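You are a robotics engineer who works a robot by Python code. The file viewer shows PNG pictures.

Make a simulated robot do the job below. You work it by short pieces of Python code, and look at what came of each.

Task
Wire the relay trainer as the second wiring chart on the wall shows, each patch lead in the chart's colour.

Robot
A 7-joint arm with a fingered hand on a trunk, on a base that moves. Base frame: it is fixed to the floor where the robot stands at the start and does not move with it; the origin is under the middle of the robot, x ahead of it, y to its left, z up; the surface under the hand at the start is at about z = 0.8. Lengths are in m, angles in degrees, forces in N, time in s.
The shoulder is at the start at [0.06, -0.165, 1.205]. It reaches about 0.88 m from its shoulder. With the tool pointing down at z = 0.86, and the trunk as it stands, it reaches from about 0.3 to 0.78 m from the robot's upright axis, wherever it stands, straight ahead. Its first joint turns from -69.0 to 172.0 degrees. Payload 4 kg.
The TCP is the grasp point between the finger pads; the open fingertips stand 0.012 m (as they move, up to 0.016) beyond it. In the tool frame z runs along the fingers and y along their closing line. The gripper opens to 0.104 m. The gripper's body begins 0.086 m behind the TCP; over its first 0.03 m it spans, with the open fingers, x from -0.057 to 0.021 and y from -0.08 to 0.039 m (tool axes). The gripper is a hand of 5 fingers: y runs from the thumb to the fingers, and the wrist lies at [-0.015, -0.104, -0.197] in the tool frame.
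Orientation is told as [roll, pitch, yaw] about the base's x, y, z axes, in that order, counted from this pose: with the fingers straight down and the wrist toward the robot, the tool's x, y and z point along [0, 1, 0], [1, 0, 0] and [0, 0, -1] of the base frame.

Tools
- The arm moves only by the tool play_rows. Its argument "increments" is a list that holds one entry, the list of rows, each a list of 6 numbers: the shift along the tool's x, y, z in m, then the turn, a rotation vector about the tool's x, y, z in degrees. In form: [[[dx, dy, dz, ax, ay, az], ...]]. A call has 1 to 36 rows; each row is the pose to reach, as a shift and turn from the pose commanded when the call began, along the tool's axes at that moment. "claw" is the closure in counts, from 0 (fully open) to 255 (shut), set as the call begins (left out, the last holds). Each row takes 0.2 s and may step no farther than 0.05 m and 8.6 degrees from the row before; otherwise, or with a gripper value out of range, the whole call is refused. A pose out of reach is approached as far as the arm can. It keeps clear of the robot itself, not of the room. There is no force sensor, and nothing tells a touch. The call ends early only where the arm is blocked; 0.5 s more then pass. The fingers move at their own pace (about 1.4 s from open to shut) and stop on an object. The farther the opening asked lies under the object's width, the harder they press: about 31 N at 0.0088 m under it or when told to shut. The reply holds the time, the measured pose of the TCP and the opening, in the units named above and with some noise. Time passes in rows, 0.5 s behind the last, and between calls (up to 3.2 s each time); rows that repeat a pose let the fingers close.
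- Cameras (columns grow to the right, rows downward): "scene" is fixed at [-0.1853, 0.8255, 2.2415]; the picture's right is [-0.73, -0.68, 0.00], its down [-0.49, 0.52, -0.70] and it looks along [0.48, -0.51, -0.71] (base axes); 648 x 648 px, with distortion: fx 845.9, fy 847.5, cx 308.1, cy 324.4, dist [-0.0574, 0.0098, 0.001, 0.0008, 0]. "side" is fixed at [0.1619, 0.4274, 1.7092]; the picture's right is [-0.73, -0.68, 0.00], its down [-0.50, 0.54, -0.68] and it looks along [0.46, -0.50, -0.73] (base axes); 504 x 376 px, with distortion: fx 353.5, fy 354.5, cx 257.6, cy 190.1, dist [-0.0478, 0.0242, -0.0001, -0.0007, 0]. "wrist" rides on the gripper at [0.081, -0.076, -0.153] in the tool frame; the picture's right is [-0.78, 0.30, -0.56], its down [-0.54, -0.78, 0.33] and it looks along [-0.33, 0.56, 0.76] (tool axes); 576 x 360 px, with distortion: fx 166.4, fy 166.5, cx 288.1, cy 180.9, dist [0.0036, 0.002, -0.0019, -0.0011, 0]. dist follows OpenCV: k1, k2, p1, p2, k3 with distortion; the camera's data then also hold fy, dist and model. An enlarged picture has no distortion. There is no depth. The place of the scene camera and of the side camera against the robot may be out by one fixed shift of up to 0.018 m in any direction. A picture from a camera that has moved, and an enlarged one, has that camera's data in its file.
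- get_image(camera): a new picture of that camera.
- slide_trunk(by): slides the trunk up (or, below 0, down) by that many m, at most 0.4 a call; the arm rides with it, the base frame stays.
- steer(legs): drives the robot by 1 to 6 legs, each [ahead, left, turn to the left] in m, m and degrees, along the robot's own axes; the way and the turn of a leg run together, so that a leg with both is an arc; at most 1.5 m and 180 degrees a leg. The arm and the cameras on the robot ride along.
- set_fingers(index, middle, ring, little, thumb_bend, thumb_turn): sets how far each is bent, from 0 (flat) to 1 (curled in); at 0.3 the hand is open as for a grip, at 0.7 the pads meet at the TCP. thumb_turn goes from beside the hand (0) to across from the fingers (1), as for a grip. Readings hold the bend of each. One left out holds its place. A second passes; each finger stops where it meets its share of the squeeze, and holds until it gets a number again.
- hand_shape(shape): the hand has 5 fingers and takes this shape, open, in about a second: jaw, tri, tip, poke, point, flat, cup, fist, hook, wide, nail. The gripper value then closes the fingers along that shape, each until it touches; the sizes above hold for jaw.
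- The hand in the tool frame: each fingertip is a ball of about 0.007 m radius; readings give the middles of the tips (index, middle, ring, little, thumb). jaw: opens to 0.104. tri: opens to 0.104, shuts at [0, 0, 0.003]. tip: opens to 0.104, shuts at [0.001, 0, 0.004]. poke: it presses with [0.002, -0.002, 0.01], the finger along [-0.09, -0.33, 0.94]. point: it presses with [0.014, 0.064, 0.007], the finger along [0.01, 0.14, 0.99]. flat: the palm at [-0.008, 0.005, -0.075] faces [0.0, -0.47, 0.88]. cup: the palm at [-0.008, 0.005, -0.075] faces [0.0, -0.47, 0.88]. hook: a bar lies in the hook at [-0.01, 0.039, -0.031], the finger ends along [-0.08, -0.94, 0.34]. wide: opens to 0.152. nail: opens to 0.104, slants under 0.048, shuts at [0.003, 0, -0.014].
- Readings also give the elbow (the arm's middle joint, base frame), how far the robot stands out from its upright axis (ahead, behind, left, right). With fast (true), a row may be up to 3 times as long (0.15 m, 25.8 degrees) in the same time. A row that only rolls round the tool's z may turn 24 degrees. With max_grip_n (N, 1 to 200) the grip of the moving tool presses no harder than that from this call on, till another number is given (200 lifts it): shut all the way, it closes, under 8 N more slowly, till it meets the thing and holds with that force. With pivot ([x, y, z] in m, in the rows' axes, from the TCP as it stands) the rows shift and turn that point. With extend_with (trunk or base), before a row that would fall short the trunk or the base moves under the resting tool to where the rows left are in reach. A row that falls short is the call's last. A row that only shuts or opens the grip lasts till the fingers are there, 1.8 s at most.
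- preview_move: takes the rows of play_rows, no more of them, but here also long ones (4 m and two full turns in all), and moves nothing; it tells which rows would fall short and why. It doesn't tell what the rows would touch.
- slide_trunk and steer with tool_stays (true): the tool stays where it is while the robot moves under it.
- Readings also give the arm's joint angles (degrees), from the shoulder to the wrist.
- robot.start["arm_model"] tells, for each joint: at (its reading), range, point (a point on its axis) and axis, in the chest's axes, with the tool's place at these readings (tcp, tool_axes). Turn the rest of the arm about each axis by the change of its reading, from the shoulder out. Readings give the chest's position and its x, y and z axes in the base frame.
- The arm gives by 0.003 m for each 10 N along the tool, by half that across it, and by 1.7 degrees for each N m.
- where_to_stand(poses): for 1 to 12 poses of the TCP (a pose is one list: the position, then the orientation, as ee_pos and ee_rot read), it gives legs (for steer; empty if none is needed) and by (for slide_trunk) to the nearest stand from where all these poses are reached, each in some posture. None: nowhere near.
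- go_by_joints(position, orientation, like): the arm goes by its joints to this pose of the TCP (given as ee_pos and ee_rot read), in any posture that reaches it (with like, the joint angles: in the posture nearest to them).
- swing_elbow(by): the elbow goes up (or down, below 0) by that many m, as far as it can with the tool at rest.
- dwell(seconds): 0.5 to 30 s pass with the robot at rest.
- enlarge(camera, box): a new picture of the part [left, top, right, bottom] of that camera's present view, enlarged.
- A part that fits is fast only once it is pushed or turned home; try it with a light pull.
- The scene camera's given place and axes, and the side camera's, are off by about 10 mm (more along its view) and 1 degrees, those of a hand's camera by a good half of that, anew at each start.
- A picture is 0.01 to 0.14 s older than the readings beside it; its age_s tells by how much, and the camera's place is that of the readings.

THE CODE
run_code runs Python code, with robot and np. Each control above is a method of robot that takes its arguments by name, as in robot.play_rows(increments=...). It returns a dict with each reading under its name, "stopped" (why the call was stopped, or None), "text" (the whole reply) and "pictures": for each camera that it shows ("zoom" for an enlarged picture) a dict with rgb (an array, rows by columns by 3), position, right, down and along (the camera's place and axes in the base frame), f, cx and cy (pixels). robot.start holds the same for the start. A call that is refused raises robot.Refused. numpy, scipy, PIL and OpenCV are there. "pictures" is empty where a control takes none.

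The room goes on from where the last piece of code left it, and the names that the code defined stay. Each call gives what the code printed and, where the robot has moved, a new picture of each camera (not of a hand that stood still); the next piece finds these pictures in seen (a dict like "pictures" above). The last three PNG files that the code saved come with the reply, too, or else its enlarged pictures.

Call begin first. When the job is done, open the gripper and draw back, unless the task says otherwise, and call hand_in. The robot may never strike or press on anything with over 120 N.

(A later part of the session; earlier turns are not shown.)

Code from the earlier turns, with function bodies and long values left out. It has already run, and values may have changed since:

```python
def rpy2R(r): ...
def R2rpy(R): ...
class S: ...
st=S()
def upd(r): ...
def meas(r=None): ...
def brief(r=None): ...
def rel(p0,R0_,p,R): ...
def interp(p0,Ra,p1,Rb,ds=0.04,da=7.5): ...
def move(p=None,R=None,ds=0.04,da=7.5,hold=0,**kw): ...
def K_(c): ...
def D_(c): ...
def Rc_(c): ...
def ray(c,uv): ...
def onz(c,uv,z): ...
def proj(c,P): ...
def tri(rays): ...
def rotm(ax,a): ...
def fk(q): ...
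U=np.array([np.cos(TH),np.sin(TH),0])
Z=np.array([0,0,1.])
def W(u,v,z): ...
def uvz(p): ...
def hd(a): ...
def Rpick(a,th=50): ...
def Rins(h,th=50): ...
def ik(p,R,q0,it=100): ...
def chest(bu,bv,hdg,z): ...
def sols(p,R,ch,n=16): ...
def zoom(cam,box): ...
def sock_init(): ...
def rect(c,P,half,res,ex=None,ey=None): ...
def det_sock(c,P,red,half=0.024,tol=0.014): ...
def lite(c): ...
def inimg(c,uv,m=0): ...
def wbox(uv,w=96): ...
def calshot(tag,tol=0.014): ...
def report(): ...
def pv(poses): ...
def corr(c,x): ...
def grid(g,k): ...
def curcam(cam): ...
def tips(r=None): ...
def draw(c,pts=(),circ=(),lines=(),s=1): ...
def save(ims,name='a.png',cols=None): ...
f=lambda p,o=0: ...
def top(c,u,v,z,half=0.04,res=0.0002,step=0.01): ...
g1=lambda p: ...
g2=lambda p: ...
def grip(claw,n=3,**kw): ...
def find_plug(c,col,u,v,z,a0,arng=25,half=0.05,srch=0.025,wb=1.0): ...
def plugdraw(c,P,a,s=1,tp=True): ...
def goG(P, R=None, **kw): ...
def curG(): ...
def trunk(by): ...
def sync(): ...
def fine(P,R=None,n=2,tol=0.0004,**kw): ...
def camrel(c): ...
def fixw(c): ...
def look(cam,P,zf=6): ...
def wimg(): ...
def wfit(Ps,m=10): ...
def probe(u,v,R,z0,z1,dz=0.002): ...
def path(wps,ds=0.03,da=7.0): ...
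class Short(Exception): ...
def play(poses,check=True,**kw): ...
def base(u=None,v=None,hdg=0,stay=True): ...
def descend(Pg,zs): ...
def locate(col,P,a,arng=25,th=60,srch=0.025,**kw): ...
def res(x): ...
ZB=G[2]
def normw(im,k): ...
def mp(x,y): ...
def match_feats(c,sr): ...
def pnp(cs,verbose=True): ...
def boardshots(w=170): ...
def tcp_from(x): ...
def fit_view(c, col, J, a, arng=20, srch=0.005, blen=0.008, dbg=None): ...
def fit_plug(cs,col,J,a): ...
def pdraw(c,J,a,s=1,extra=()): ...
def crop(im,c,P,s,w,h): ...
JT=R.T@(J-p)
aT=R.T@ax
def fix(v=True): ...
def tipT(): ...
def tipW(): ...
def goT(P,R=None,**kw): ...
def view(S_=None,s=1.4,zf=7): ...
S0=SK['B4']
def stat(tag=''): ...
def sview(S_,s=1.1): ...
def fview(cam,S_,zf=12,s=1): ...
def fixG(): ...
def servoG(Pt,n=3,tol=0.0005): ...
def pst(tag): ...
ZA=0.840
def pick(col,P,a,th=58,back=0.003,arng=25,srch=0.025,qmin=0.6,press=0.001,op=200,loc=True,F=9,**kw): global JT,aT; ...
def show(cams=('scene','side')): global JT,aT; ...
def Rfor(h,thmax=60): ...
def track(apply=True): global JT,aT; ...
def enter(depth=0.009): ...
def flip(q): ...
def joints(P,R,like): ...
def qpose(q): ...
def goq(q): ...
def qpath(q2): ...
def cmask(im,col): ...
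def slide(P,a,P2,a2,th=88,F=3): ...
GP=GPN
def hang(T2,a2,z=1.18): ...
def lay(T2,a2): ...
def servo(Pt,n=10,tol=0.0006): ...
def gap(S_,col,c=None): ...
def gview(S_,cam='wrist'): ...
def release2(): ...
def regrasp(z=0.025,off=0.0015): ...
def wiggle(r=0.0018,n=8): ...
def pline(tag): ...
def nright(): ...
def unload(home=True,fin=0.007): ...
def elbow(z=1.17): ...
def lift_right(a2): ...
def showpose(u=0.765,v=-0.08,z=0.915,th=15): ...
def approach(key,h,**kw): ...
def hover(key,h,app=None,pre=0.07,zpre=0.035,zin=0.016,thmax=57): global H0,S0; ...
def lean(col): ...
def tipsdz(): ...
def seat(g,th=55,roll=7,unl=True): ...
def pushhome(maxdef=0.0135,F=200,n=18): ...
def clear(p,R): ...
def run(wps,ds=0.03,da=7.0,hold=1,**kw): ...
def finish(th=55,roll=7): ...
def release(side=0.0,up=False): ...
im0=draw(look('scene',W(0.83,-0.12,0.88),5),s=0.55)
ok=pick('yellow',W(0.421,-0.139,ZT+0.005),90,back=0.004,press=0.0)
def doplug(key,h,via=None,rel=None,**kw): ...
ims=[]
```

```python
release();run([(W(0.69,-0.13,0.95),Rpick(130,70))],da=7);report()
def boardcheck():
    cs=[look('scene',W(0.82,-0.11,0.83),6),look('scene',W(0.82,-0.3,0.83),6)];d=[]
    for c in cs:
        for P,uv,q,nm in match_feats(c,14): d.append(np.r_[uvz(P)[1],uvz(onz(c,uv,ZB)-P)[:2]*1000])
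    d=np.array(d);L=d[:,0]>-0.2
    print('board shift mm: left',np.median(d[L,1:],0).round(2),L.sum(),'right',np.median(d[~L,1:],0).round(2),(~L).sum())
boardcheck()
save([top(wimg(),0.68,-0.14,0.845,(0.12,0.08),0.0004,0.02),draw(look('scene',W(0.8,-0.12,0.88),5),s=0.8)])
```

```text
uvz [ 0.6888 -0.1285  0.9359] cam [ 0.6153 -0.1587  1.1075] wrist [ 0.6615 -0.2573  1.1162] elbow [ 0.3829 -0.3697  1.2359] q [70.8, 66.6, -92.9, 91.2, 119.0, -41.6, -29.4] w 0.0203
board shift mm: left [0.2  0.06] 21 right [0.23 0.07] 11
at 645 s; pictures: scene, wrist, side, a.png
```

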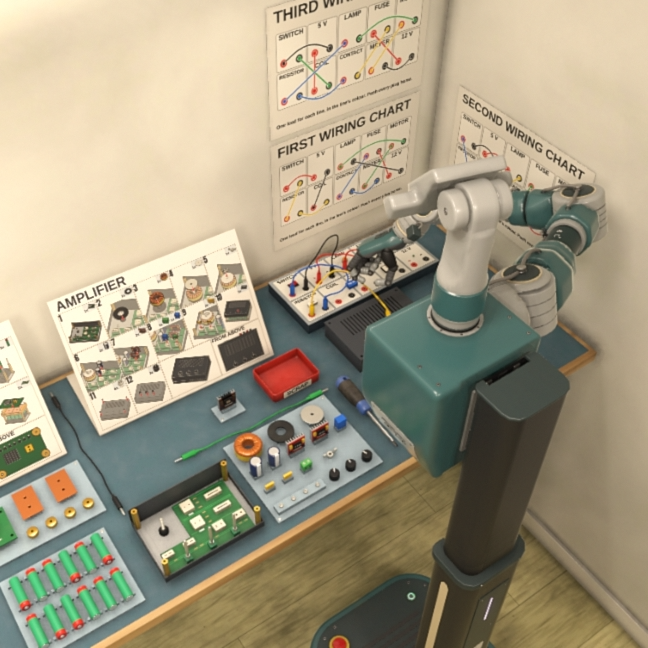

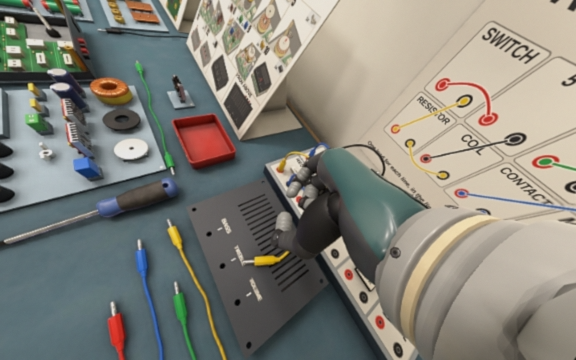

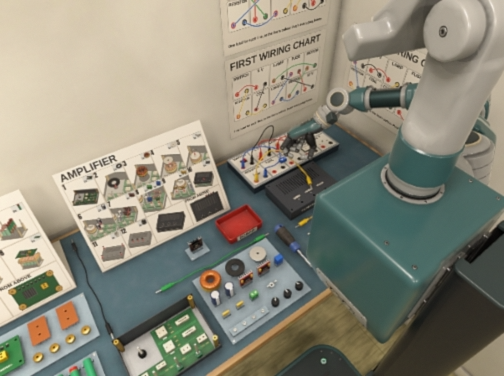

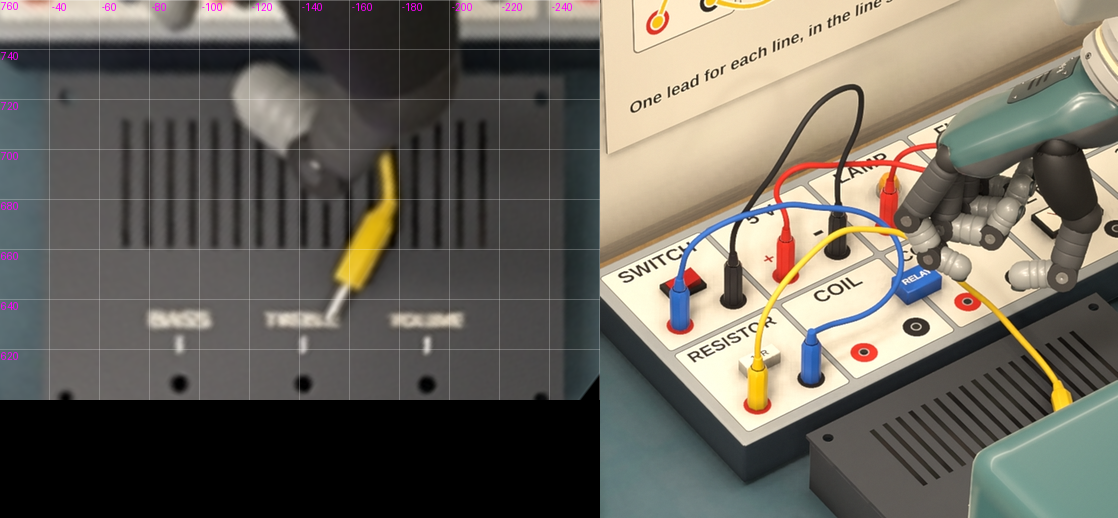

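```python
report()
import inspect
c=wimg()
im=top(c,0.68,-0.14,0.845,(0.12,0.08),0.0004,0.02)
s=look('side',W(0.72,-0.14,0.84),3)
save([im])
```

```text
uvz [ 0.6888 -0.1285  0.9359] cam [ 0.6153 -0.1587  1.1075] wrist [ 0.6615 -0.2573  1.1162] elbow [ 0.3829 -0.3697  1.2359] q [70.8, 66.6, -92.9, 91.2, 119.0, -41.6, -29.4] w 0.0203
at 645 s; pictures: a.png
```

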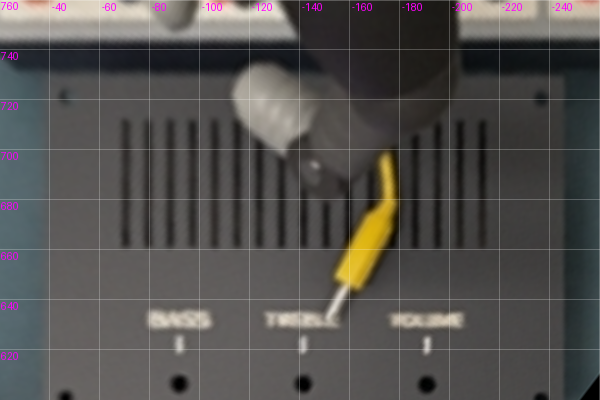

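```python
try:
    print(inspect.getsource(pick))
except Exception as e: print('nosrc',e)
a=robot.get_image(camera='scene')['pictures']['scene']['rgb']
b=robot.get_image(camera='side')['pictures']['side']['rgb']
s=look('side',W(0.72,-0.14,0.84),3)
print(type(s))
save([a,b,s['rgb'] if isinstance(s,dict) else s])
```

```text
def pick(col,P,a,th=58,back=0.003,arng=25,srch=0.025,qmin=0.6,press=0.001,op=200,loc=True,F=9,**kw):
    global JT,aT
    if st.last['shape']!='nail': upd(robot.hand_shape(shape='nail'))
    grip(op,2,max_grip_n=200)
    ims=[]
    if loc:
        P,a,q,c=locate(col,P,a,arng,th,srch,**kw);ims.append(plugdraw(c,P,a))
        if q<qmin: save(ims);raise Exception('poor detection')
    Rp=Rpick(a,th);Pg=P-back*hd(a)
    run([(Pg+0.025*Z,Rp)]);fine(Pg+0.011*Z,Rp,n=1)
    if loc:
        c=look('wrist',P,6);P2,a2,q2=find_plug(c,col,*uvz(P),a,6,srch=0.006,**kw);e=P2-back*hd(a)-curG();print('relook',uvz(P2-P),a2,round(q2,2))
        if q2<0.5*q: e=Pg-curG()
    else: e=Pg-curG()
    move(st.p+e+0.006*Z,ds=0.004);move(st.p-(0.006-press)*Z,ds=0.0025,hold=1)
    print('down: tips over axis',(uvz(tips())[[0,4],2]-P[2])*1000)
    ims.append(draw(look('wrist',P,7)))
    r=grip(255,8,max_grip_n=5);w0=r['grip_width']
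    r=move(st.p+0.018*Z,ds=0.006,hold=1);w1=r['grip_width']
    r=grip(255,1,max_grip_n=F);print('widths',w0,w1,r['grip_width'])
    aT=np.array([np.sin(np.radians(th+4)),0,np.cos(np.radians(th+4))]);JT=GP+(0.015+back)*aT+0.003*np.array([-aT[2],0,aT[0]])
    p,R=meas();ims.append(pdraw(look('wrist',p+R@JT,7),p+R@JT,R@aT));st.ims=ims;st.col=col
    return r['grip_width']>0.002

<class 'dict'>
at 645 s; pictures: a.png
```

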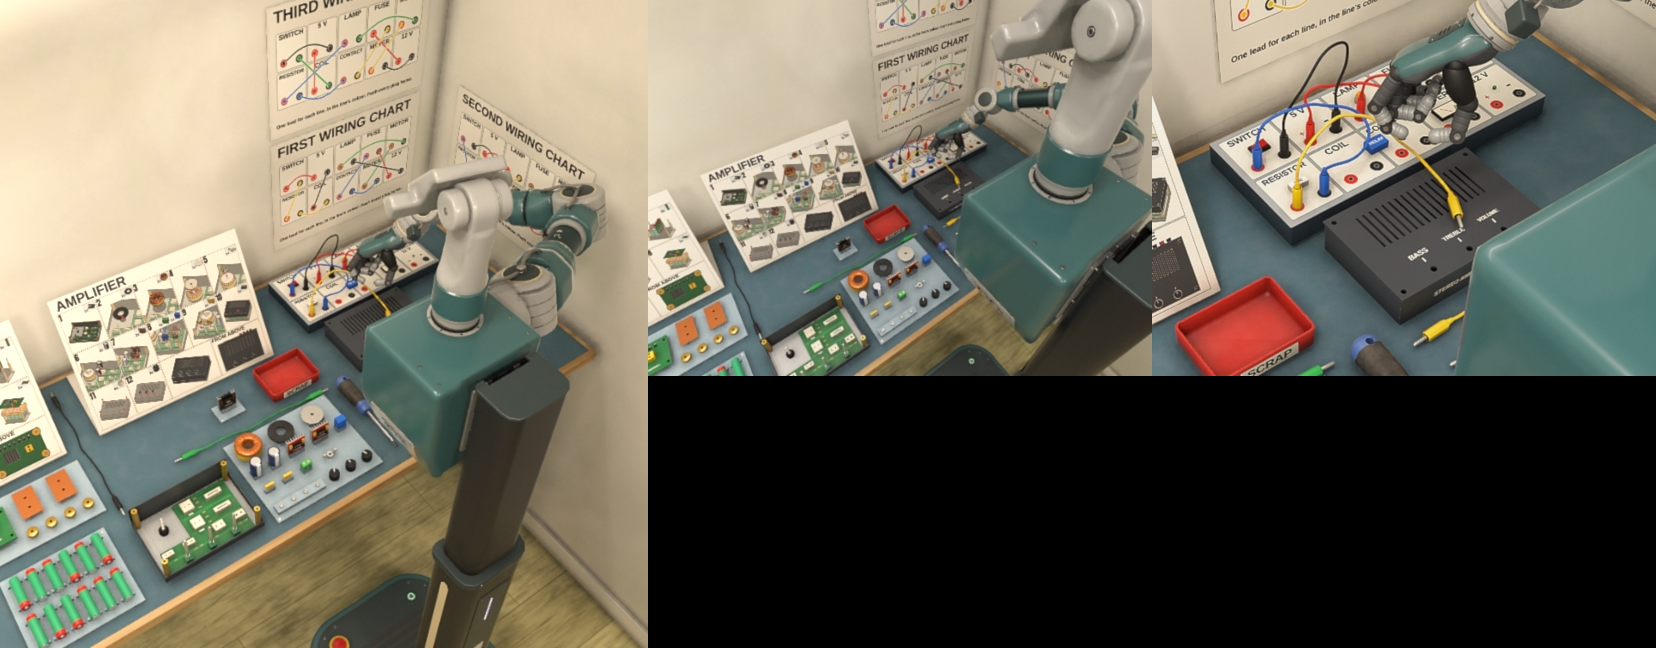

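```python
ok=pick('yellow',W(0.659,-0.165,ZA+0.005),153,back=0.004)
print(ok);save(st.ims)
```

```text
plug [ 0.6591 -0.1634  0.845 ] 151.5 0.78
relook [-0.0039  0.0021  0.    ] 159.0 0.46
SHORT None 0.014558362205325168 0.7211092412613443 t: 650.8
ee_pos: [0.6097, -0.2933, 0.8433]
ee_rot: [31.6, 0.0, 48.9]
grip_width: 0.0234
shape: nail
bend: [0.72, 0.93, 0.95, 0.96, 0.5, 1.0]
fingertips: [[0.0037, 0.0192, -0.0132], [-0.0088, -0.003, - ... lbow: [0.3582, -0.4022, 1.1671]
joints allow a turn about the tool's z of: [210.0, -30.0]
trunk travel left (down, up): [-0.778, 0.132]
robot x, y, heading: [0.1947, 0.0622, -11.7]
stands out: [0.58, 0.24, 0.24, 0.485]
chest position: [0.1947, 0.0596, 1.2828]
chest axes: [[0.9782, -0.2075, 0.0008], [0.2075, 0.9782, 0.0024], [-0.0013, -0.0022, 1.0]]
Traceback (most recent call last):
  File "code98", line 1, in <module>
    ok=pick('yellow',W(0.659,-0.165,ZA+0.005),153,back=0.004)
  File "code53", line 18, in pick
    move(st.p+e+0.006*Z,ds=0.004);move(st.p-(0.006-press)*Z,ds=0.0025,hold=1)
                                  ~~~~^^^^^^^^^^^^^^^^^^^^^^^^^^^^^^^^^^^^^^^
  File "code2", line 41, in move
    return play(interp(st.p,st.R,p,R,ds,da)+[(p,R)]*hold,**kw)
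  File "code35", line 14, in play
    raise Short()
Short
at 651 s; pictures: scene, wrist, side, 1777_zoom.png, 1781_zoom.png
```

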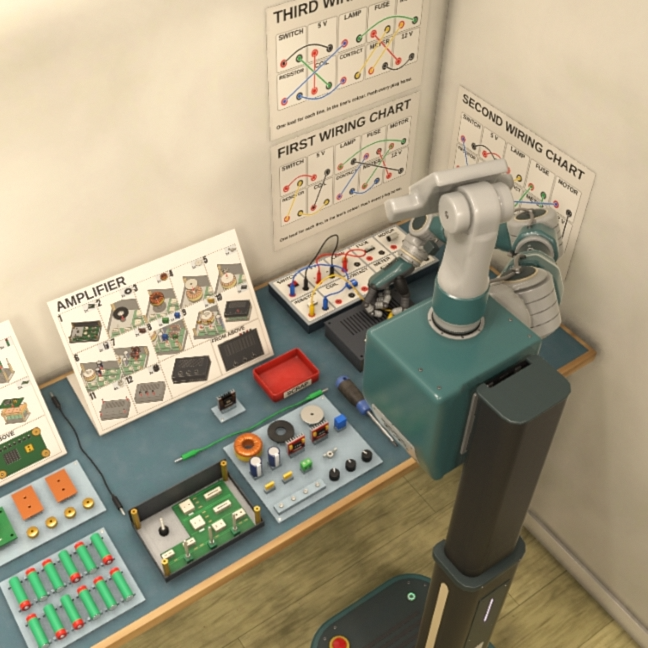

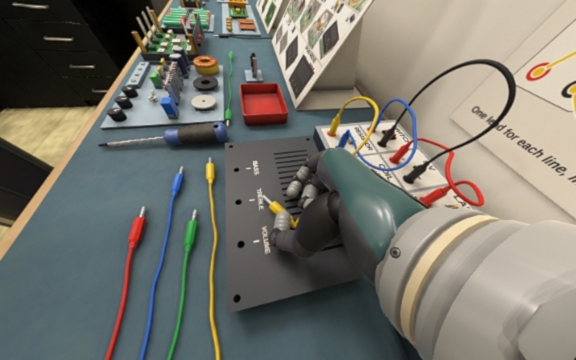

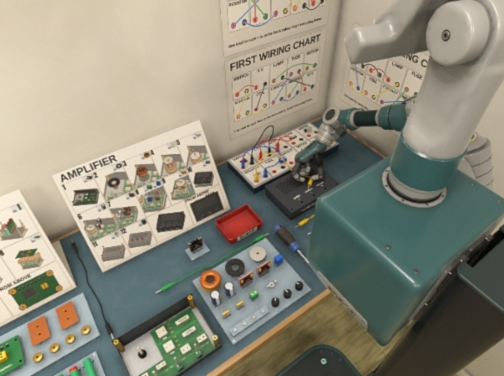

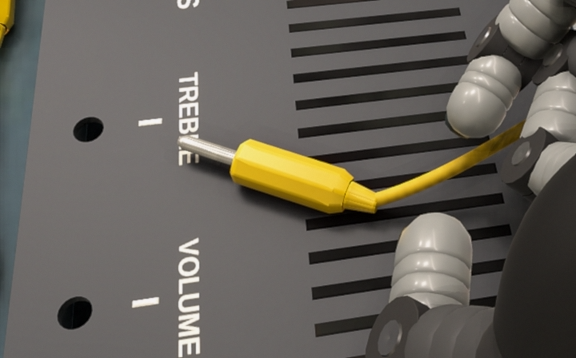

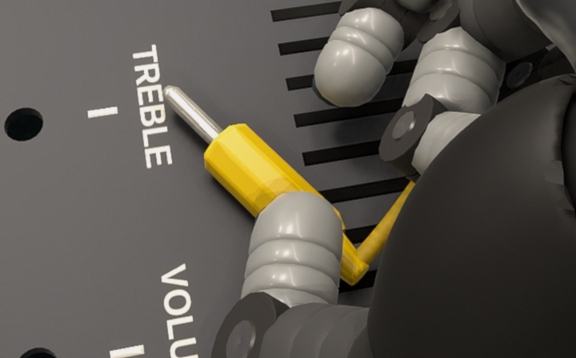

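```python
print(st.last['text'])
p,R=meas();print('cmd',uvz(st.p),'meas',uvz(p),'G',uvz(curG()));print(uvz(tips()))
save([draw(look('wrist',W(0.659,-0.165,0.845),5)),draw(look('side',W(0.68,-0.17,0.87),5)),draw(look('scene',W(0.7,-0.2,0.9),5))])
```

```text
t: 650.8
ee_pos: [0.6097, -0.2933, 0.8433]
ee_rot: [31.6, 0.0, 48.9]
grip_width: 0.0234
shape: nail
bend: [0.72, 0.93, 0.95, 0.96, 0.5, 1.0]
fingertips: [[0.0037, 0.0192, -0.0132], [-0.0088, -0.003, -0.0472], [-0.0253, -0.0073, -0.0566], [-0.0357, -0.008, -0.0621], [0.0041, -0.0182, -0.0156]]
joint angles: [59.2, 51.5, -89.7, 57.3, 137.9, -69.4, -66.8]
elbow: [0.3582, -0.4022, 1.1671]
joints allow a turn about the tool's z of: [210.0, -30.0]
trunk travel left (down, up): [-0.778, 0.132]
robot x, y, heading: [0.1947, 0.0622, -11.7]
stands out: [0.58, 0.24, 0.24, 0.485]
chest position: [0.1947, 0.0596, 1.2828]
chest axes: [[0.9782, -0.2075, 0.0008], [0.2075, 0.9782, 0.0024], [-0.0013, -0.0022, 1.0]]
cmd [ 0.6574 -0.1601  0.8433] meas [ 0.6574 -0.1601  0.8433] G [ 0.6614 -0.1629  0.857 ]
[[ 0.67   -0.1452  0.8565]
 [ 0.6841 -0.1784  0.8789]
 [ 0.6985 -0.1914  0.8783]
 [ 0.7085 -0.1977  0.8775]
 [ 0.6526 -0.1783  0.8587]]
at 651 s; pictures: a.png
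```

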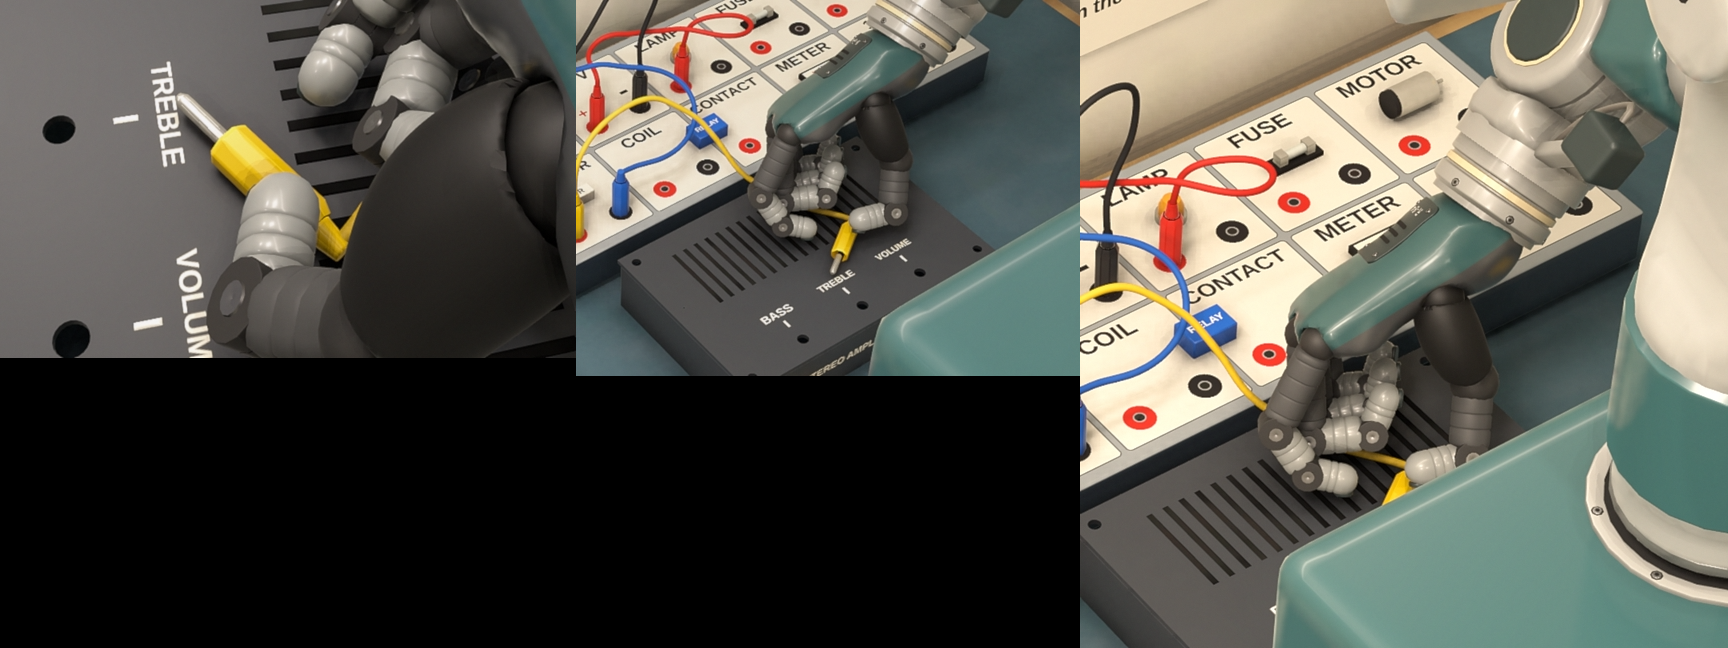

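```python
am=robot.start['arm_model']
print([j['range'] for j in am['joints']] if isinstance(am,dict) and 'joints' in am else am)
rows=[rel(st.p,st.R,st.p-0.004*i*Z,st.R) for i in range(1,5)]
print(robot.preview_move(increments=[rows])['text'])
```

```text
{'at': [28.98, 120.64, -19.07, 129.66, 99.32, -50.41, 33.13], 'range': [[-66.0, 170.0], [-23.0, 147.0], [-147.0, 147.0], [2.0, 144.0], [-164.0, 164.0], [-115.0, 115.0], [-172.0, 172.0]], 'point': [[0.0591, -0.0907, 0.0003], [0.0591, -0.1607, 0.0005], [0.0339, -0.2483, 0.0463], [-0.0057, -0.456, 0.1574], [0.0949, -0.4283, 0.1545], [0.2905, -0.3368, 0.1279], [0.3237, -0.337, 0.084]], 'axis': [[0.0, -1.0, 0.0036], [-0.8745, -0.0017, -0.4851], [-0.2472, -0.8588, 0.4487], [-0.1087, 0.4847, 0.8679], [0.899, 0.4205, -0.1223], [0.4362, -0.8353, 0.3346], [0.6026, -0.005, -0.798]], 'slides': [False, False, False, False, False, False, False], 'tcp': [0.3952, -0.323, -0.0694], 'tool_axes': [[0.0, 1.0, -0.0063], [1.0, 0.0, 0.001], [0.001, -0.0063, -1.0]]}
every row is in reach
fingertips at the last pose, as now bent (base frame): [[0.621, -0.28, 0.826], [0.626, -0.316, 0.849], [0.639, -0.33, 0.848], [0.648, -0.339, 0.847], [0.597, -0.309, 0.829]]
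at 651 s; pictures: scene, wrist, side
```

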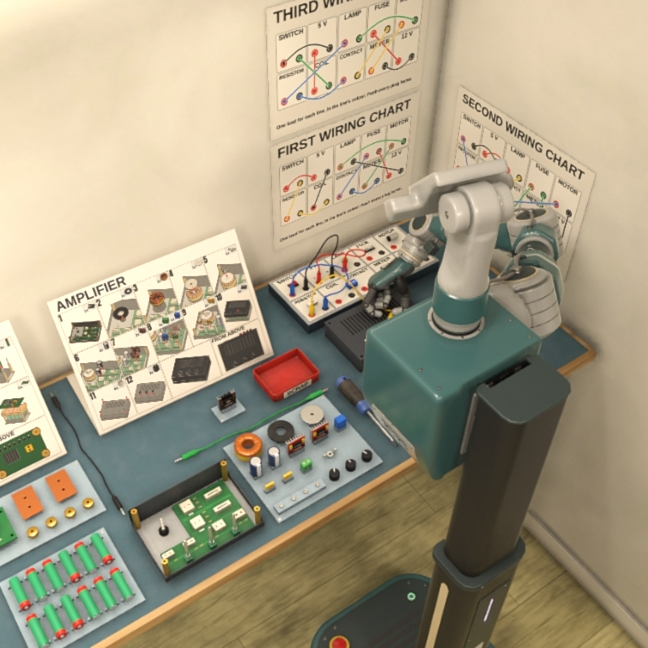

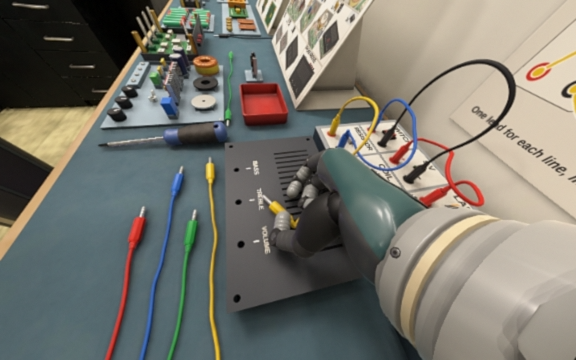

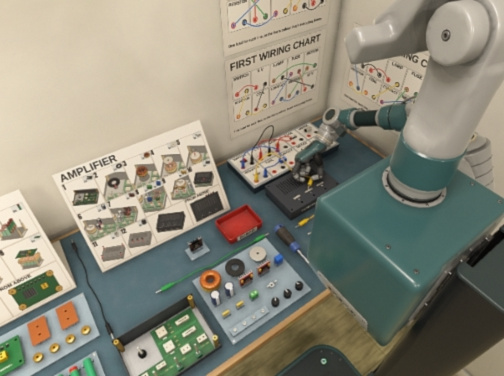

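```python
r=robot.get_image(camera='wrist');print(r['text'][:700])
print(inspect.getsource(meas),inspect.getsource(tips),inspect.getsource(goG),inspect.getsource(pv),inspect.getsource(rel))
```

```text
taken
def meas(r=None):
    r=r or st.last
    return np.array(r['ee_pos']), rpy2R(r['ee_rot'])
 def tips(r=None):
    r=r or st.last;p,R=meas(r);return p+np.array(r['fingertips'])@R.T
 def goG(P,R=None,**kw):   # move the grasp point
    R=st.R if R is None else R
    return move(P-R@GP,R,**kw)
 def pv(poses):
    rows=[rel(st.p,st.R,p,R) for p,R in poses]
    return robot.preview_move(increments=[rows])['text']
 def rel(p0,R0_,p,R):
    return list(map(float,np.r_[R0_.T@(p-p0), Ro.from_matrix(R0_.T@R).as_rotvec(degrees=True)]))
at 651 s; pictures: none, as the robot has not moved
```

```python
p0,R0_=meas()
r=move(st.p+0.010*Z,ds=0.005,hold=1,check=False);print(r['t'] if 't' in r else '',uvz(meas()[0]-p0)*1000,r['joint angles'],r['chest position'])
r=move(st.p+0.010*Z,ds=0.005,hold=1,check=False);print(uvz(meas()[0]-p0)*1000,r['joint angles'],r['chest position'])
r=move(st.p+0.010*Z,ds=0.005,hold=1,check=False);print(uvz(meas()[0]-p0)*1000,r['joint angles'],r['chest position'])
```

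```text
651.9 [-2.2157  3.2095  2.8   ] [59.3, 52.3, -89.6, 59.0, 137.5, -69.0, -66.0] [0.1959, 0.0583, 1.2837]
[-4.4139  0.0841  6.7   ] [59.5, 53.5, -89.3, 60.8, 137.0, -68.9, -65.3] [0.1971, 0.0569, 1.2819]
[-3.6999  1.0538 16.    ] [60.2, 54.5, -89.0, 62.6, 136.6, -69.0, -64.0] [0.1969, 0.0571, 1.2819]
at 654 s; pictures: scene, wrist, side
```

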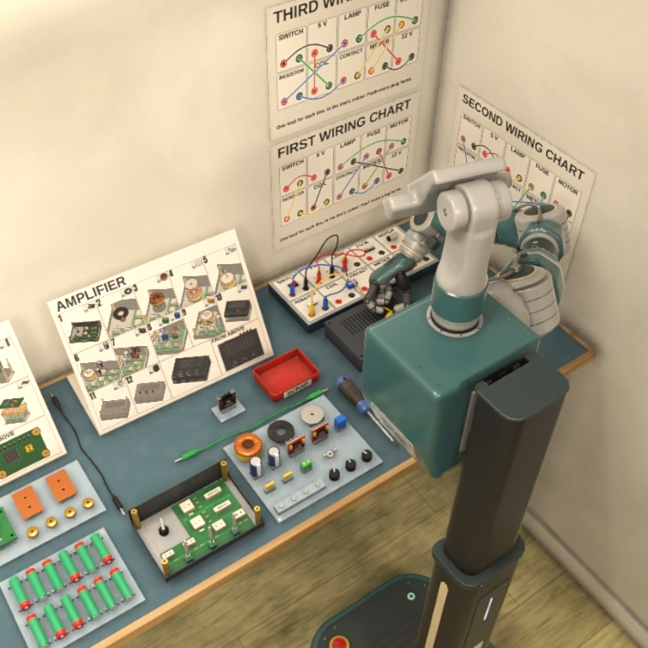

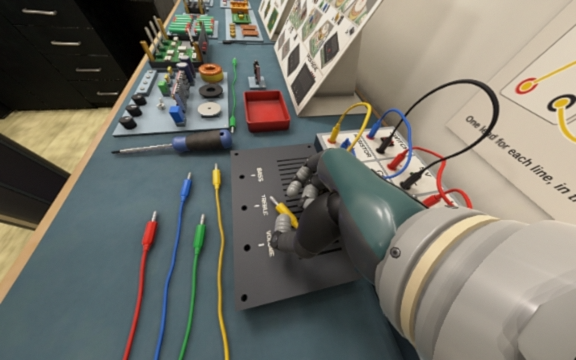

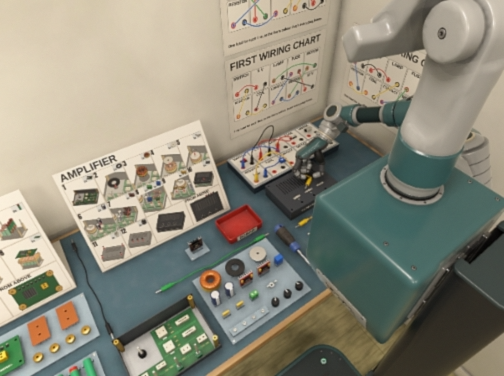

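```python
print(st.last['text'])
sync()
ims=[draw(look('wrist',W(0.659,-0.165,0.845),5)),draw(look('side',W(0.68,-0.17,0.87),6)),draw(look('scene',W(0.68,-0.17,0.87),10))]
P=W(0.659,-0.164,0.845)
P,a,q,c=locate('yellow',P,152)
ims.append(plugdraw(c,P,a))
save(ims,cols=2)
```

```text
t: 653.8
ee_pos: [0.6063, -0.2915, 0.8593]
ee_rot: [32.0, 0.2, 49.2]
grip_width: 0.0232
shape: nail
bend: [0.72, 0.93, 0.95, 0.96, 0.5, 1.0]
fingertips: [[0.0037, 0.0192, -0.0132], [-0.0088, -0.003, -0.0472], [-0.0253, -0.0073, -0.0566], [-0.0357, -0.008, -0.0621], [0.0018, -0.0205, -0.0143]]
joint angles: [60.2, 54.5, -89.0, 62.6, 136.6, -69.0, -64.0]
elbow: [0.3456, -0.4113, 1.1761]
joints allow a turn about the tool's z of: [210.0, -40.0]
trunk travel left (down, up): [-0.778, 0.132]
robot x, y, heading: [0.1947, 0.0622, -11.7]
stands out: [0.576, 0.24, 0.24, 0.498]
chest position: [0.1969, 0.0571, 1.2819]
chest axes: [[0.9783, -0.2073, -0.0024], [0.2073, 0.9783, 0.0035], [0.0016, -0.0039, 1.0]]
plug [ 0.6609 -0.1569  0.845 ] 135.0 0.85
at 655 s; pictures: scene, wrist, side, a.png
```

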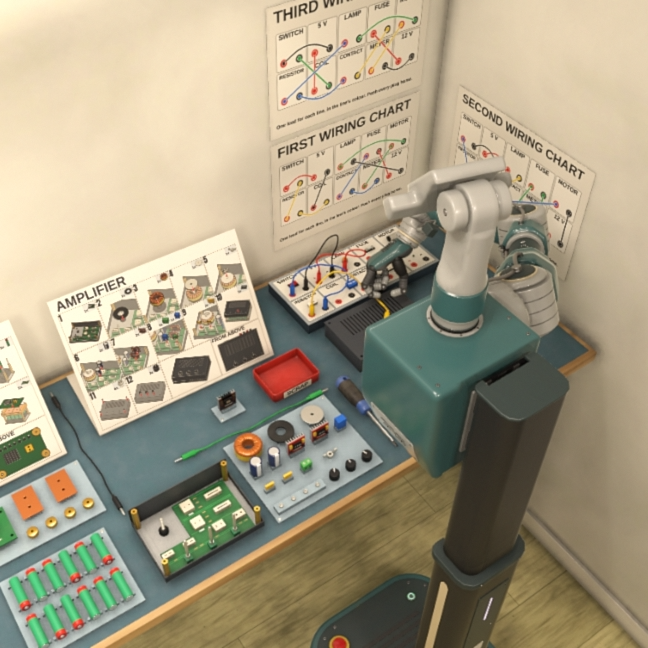

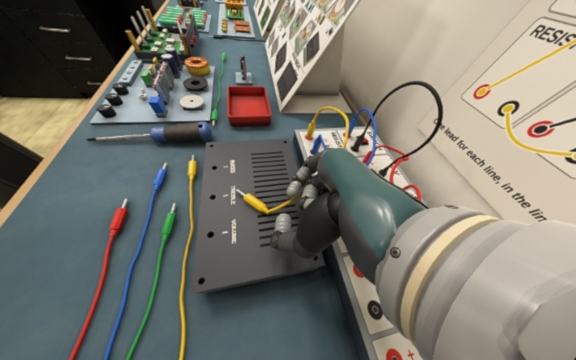

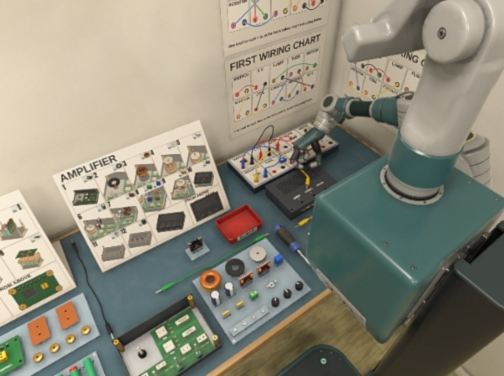

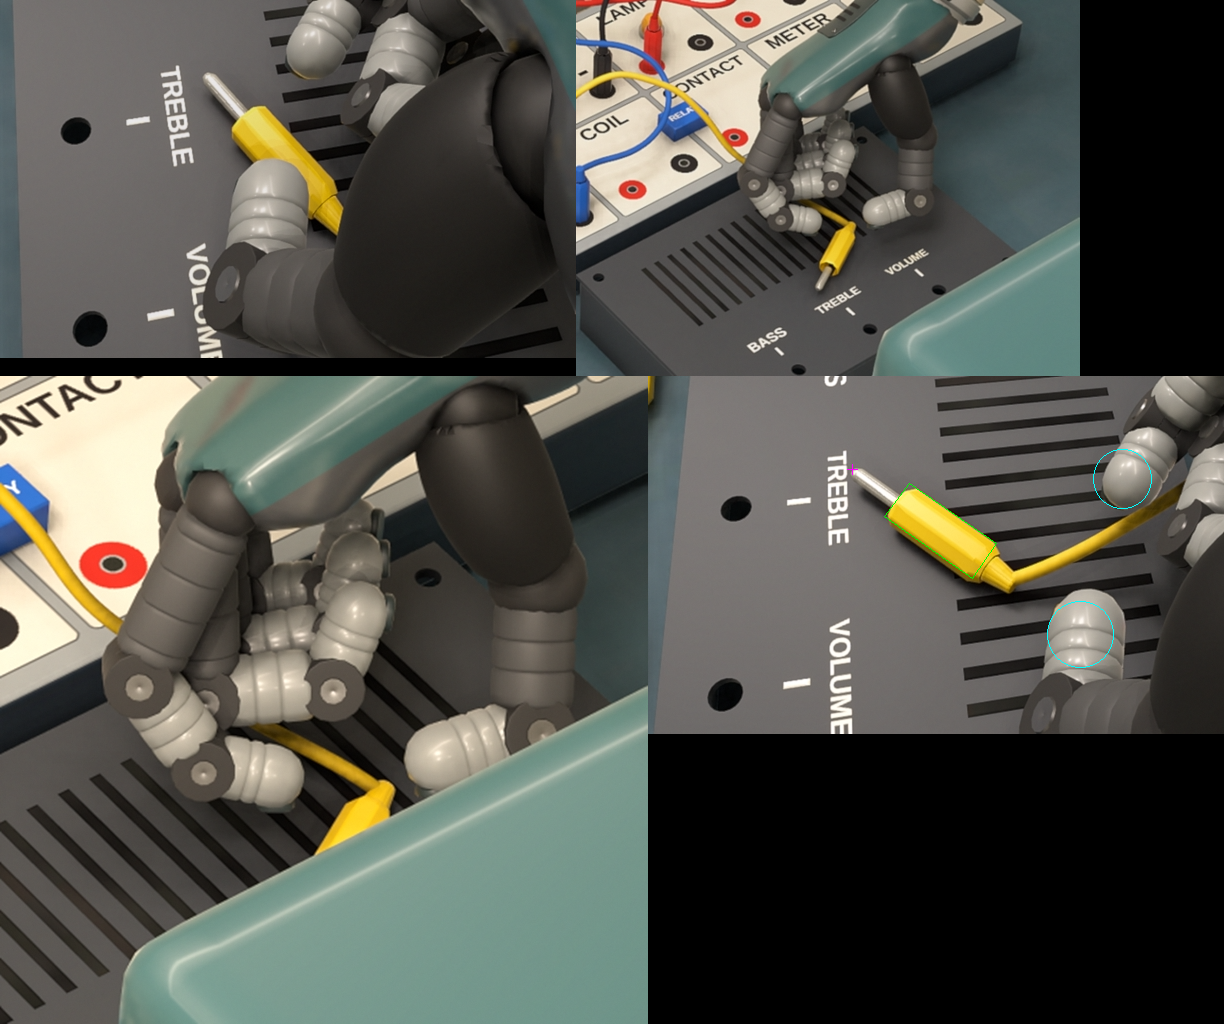

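```python
run([(P-0.035*hd(135)+0.04*Z,Rpick(135,60))],hold=2)
cw=look('wrist',P,6);cs_=look('side',P,10);cc=look('scene',P,12)
for c in (cw,cs_,cc):
    P2,a2,q=find_plug(c,'yellow',*uvz(P),135,15,srch=0.015);print(uvz(P2),a2,q)
save([plugdraw(c,P,135) for c in (cw,cs_,cc)])
```

```text
[ 0.6623 -0.1568  0.845 ] 135.0 0.87026507
[ 0.6583 -0.157   0.845 ] 135.0 0.8329473
[ 0.67   -0.1685  0.845 ] 135.0 0.48416924
at 656 s; pictures: scene, wrist, side, a.png
```

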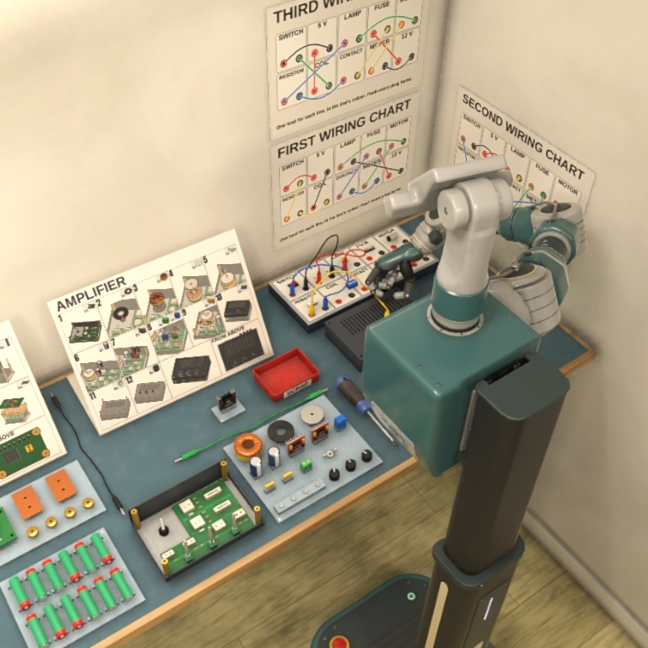

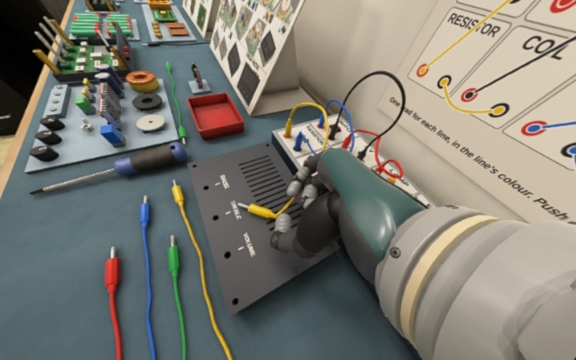

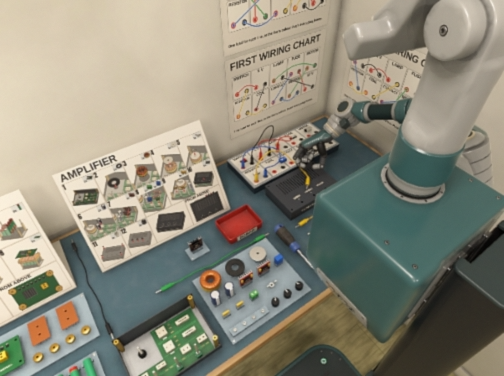

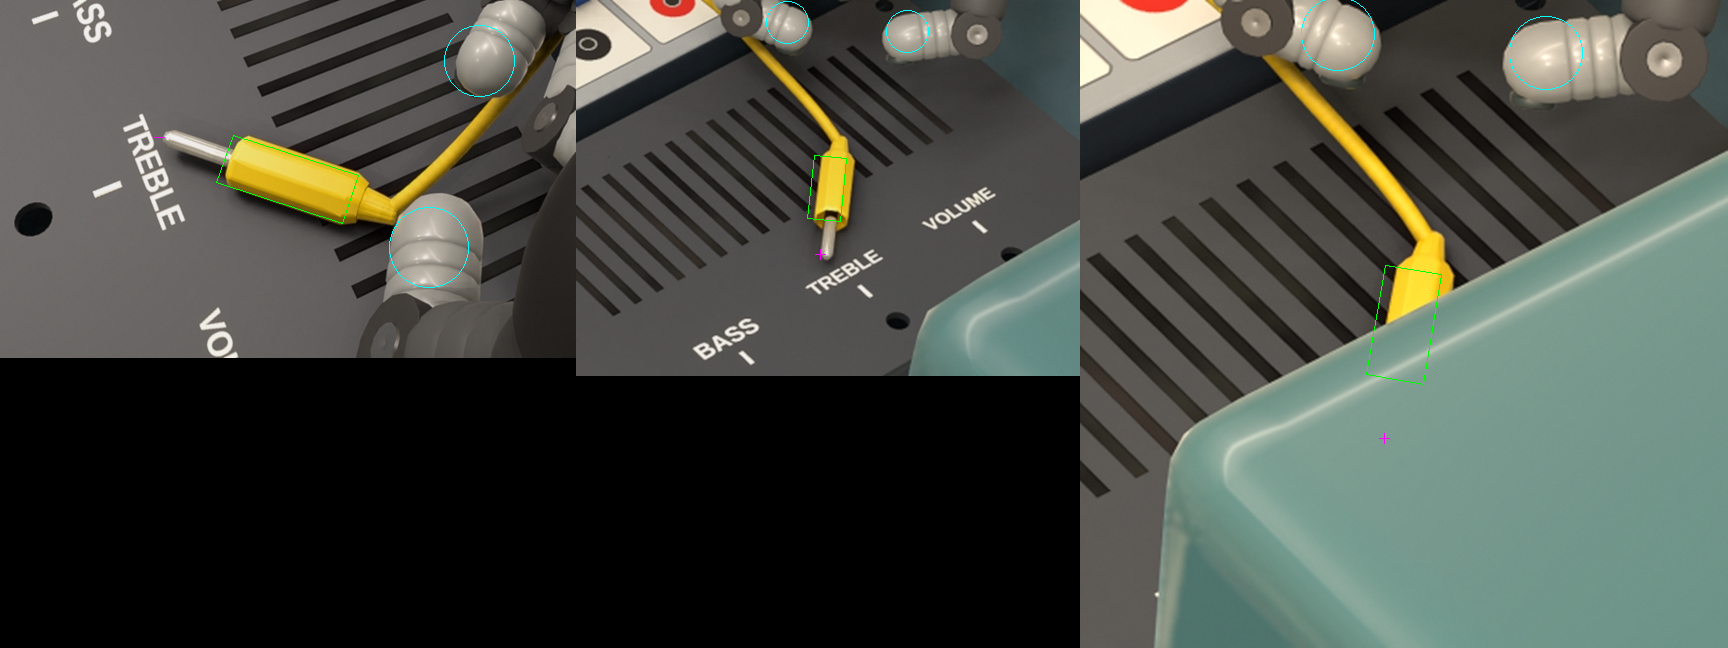

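```python
def guard(lim=0.004,tag=''):
    d=uvz(meas()[0]-st.p)
    if d[2]>lim:
        print('GUARD',tag,(d*1000).round(1),st.last['fingertips'][0],st.last['fingertips'][4]);move(st.p+(d[2]+0.012)*Z,ds=0.008,hold=1,check=False);raise Short()
def pick(col,P,a,th=58,back=0.003,arng=25,srch=0.025,qmin=0.6,press=0.001,op=200,loc=True,F=9,**kw):
    global JT,aT
    if st.last['shape']!='nail': upd(robot.hand_shape(shape='nail'))
    grip(op,2,max_grip_n=200)
    ims=[];st.ims=ims
    if loc:
        P,a,q,c=locate(col,P,a,arng,th,srch,**kw);ims.append(plugdraw(c,P,a))
        if q<qmin: save(ims);raise Exception('poor detection')
    Rp=Rpick(a,th);Pg=P-back*hd(a)
    run([(Pg+0.025*Z,Rp)]);fine(Pg+0.016*Z,Rp,n=1);guard(0.003,'hover')
    if loc:
        c=look('wrist',P,6);P2,a2,q2=find_plug(c,col,*uvz(P),a,12,srch=0.009,**kw);e=P2-back*hd(a)-curG();print('relook',uvz(P2-P),a2,round(q2,2))
        if q2<0.5*q: e=Pg-curG()
        elif q2<0.8*q: e=e-((P2-P)@hd(a))*hd(a)
        ims.append(plugdraw(c,P2,a2))
    else: e=Pg-curG()
    move(st.p+e+0.008*Z,ds=0.004,check=False);guard(0.003,'8mm');move(st.p-(0.008-press)*Z,ds=0.003,hold=1,check=False);guard(0.0055,'down')
    print('down: tips over axis',(uvz(tips())[[0,4],2]-P[2])*1000)
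    ims.append(draw(look('wrist',P,7)))
    r=grip(255,8,max_grip_n=5);w0=r['grip_width']
    r=move(st.p+0.018*Z,ds=0.006,hold=1);w1=r['grip_width']
    r=grip(255,1,max_grip_n=F);print('widths',w0,w1,r['grip_width'])
    aT=np.array([np.sin(np.radians(th+4)),0,np.cos(np.radians(th+4))]);JT=GP+(0.015+back)*aT+0.003*np.array([-aT[2],0,aT[0]])
    p,R=meas();ims.append(pdraw(look('wrist',p+R@JT,7),p+R@JT,R@aT));st.col=col
    return r['grip_width']>0.002
try:
    ok=pick('yellow',W(0.661,-0.157,ZA+0.005),135,back=0.004,op=185);print(ok)
finally: save(st.ims,cols=2)
```

```text
plug [ 0.6609 -0.1566  0.845 ] 135.0 0.85
relook [-0.0019 -0.0001  0.    ] 123.0 0.82
down: tips over axis [3.927  5.3024]
widths 0.0062 0.0052 0.0052
True
at 665 s; pictures: scene, wrist, side, a.png
```

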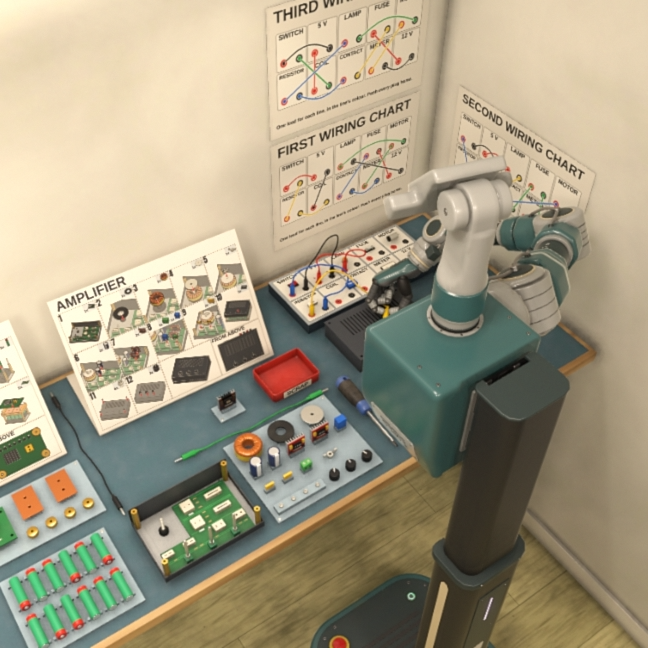

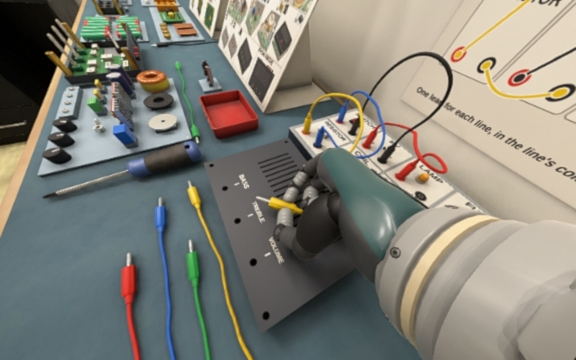

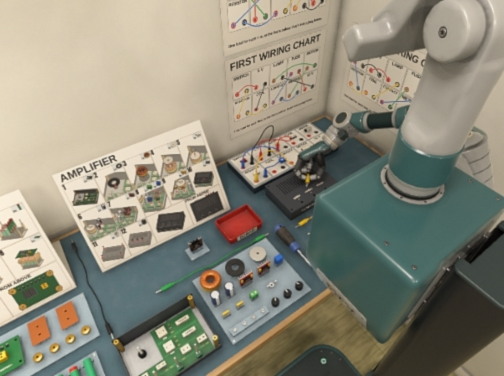

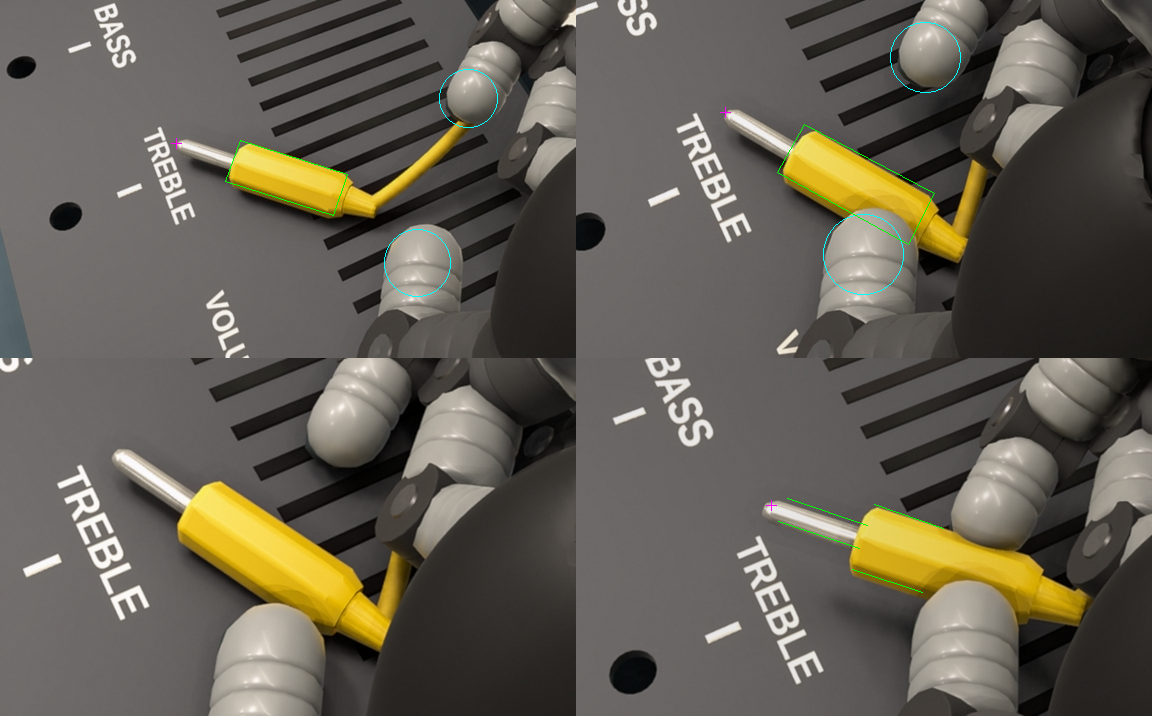

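```python
run([(curG()+0.03*Z+0.005*U,None),(W(0.70,-0.17,0.92),Rpick(160,75)),(W(0.73,-0.17,0.915),Rins(0,15))],da=6,hold=2);report()
ims=show();save(ims+[draw(look('side',W(0.76,-0.12,0.87),4))])
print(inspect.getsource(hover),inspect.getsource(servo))
```

```text
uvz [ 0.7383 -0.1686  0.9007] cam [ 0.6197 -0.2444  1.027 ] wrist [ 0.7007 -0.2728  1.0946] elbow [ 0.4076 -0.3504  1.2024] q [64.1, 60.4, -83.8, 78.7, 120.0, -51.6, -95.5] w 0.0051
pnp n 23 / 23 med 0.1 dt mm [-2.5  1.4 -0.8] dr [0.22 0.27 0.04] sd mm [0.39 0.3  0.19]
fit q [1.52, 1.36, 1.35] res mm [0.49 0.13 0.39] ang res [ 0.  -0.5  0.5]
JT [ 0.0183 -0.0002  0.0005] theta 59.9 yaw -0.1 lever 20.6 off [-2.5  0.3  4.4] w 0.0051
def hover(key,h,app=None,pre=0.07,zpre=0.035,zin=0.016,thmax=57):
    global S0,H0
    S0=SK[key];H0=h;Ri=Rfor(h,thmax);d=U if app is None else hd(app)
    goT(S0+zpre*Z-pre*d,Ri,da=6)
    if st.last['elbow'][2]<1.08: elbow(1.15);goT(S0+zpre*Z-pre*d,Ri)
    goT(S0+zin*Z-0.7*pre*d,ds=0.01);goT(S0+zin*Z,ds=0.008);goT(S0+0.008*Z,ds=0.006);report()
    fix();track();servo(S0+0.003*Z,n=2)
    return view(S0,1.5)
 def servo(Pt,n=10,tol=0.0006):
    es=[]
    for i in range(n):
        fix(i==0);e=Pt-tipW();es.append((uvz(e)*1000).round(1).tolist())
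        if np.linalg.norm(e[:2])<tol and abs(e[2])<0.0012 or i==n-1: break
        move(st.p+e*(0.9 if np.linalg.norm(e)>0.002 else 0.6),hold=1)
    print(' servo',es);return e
at 669 s; pictures: scene, wrist, side, a.png
```

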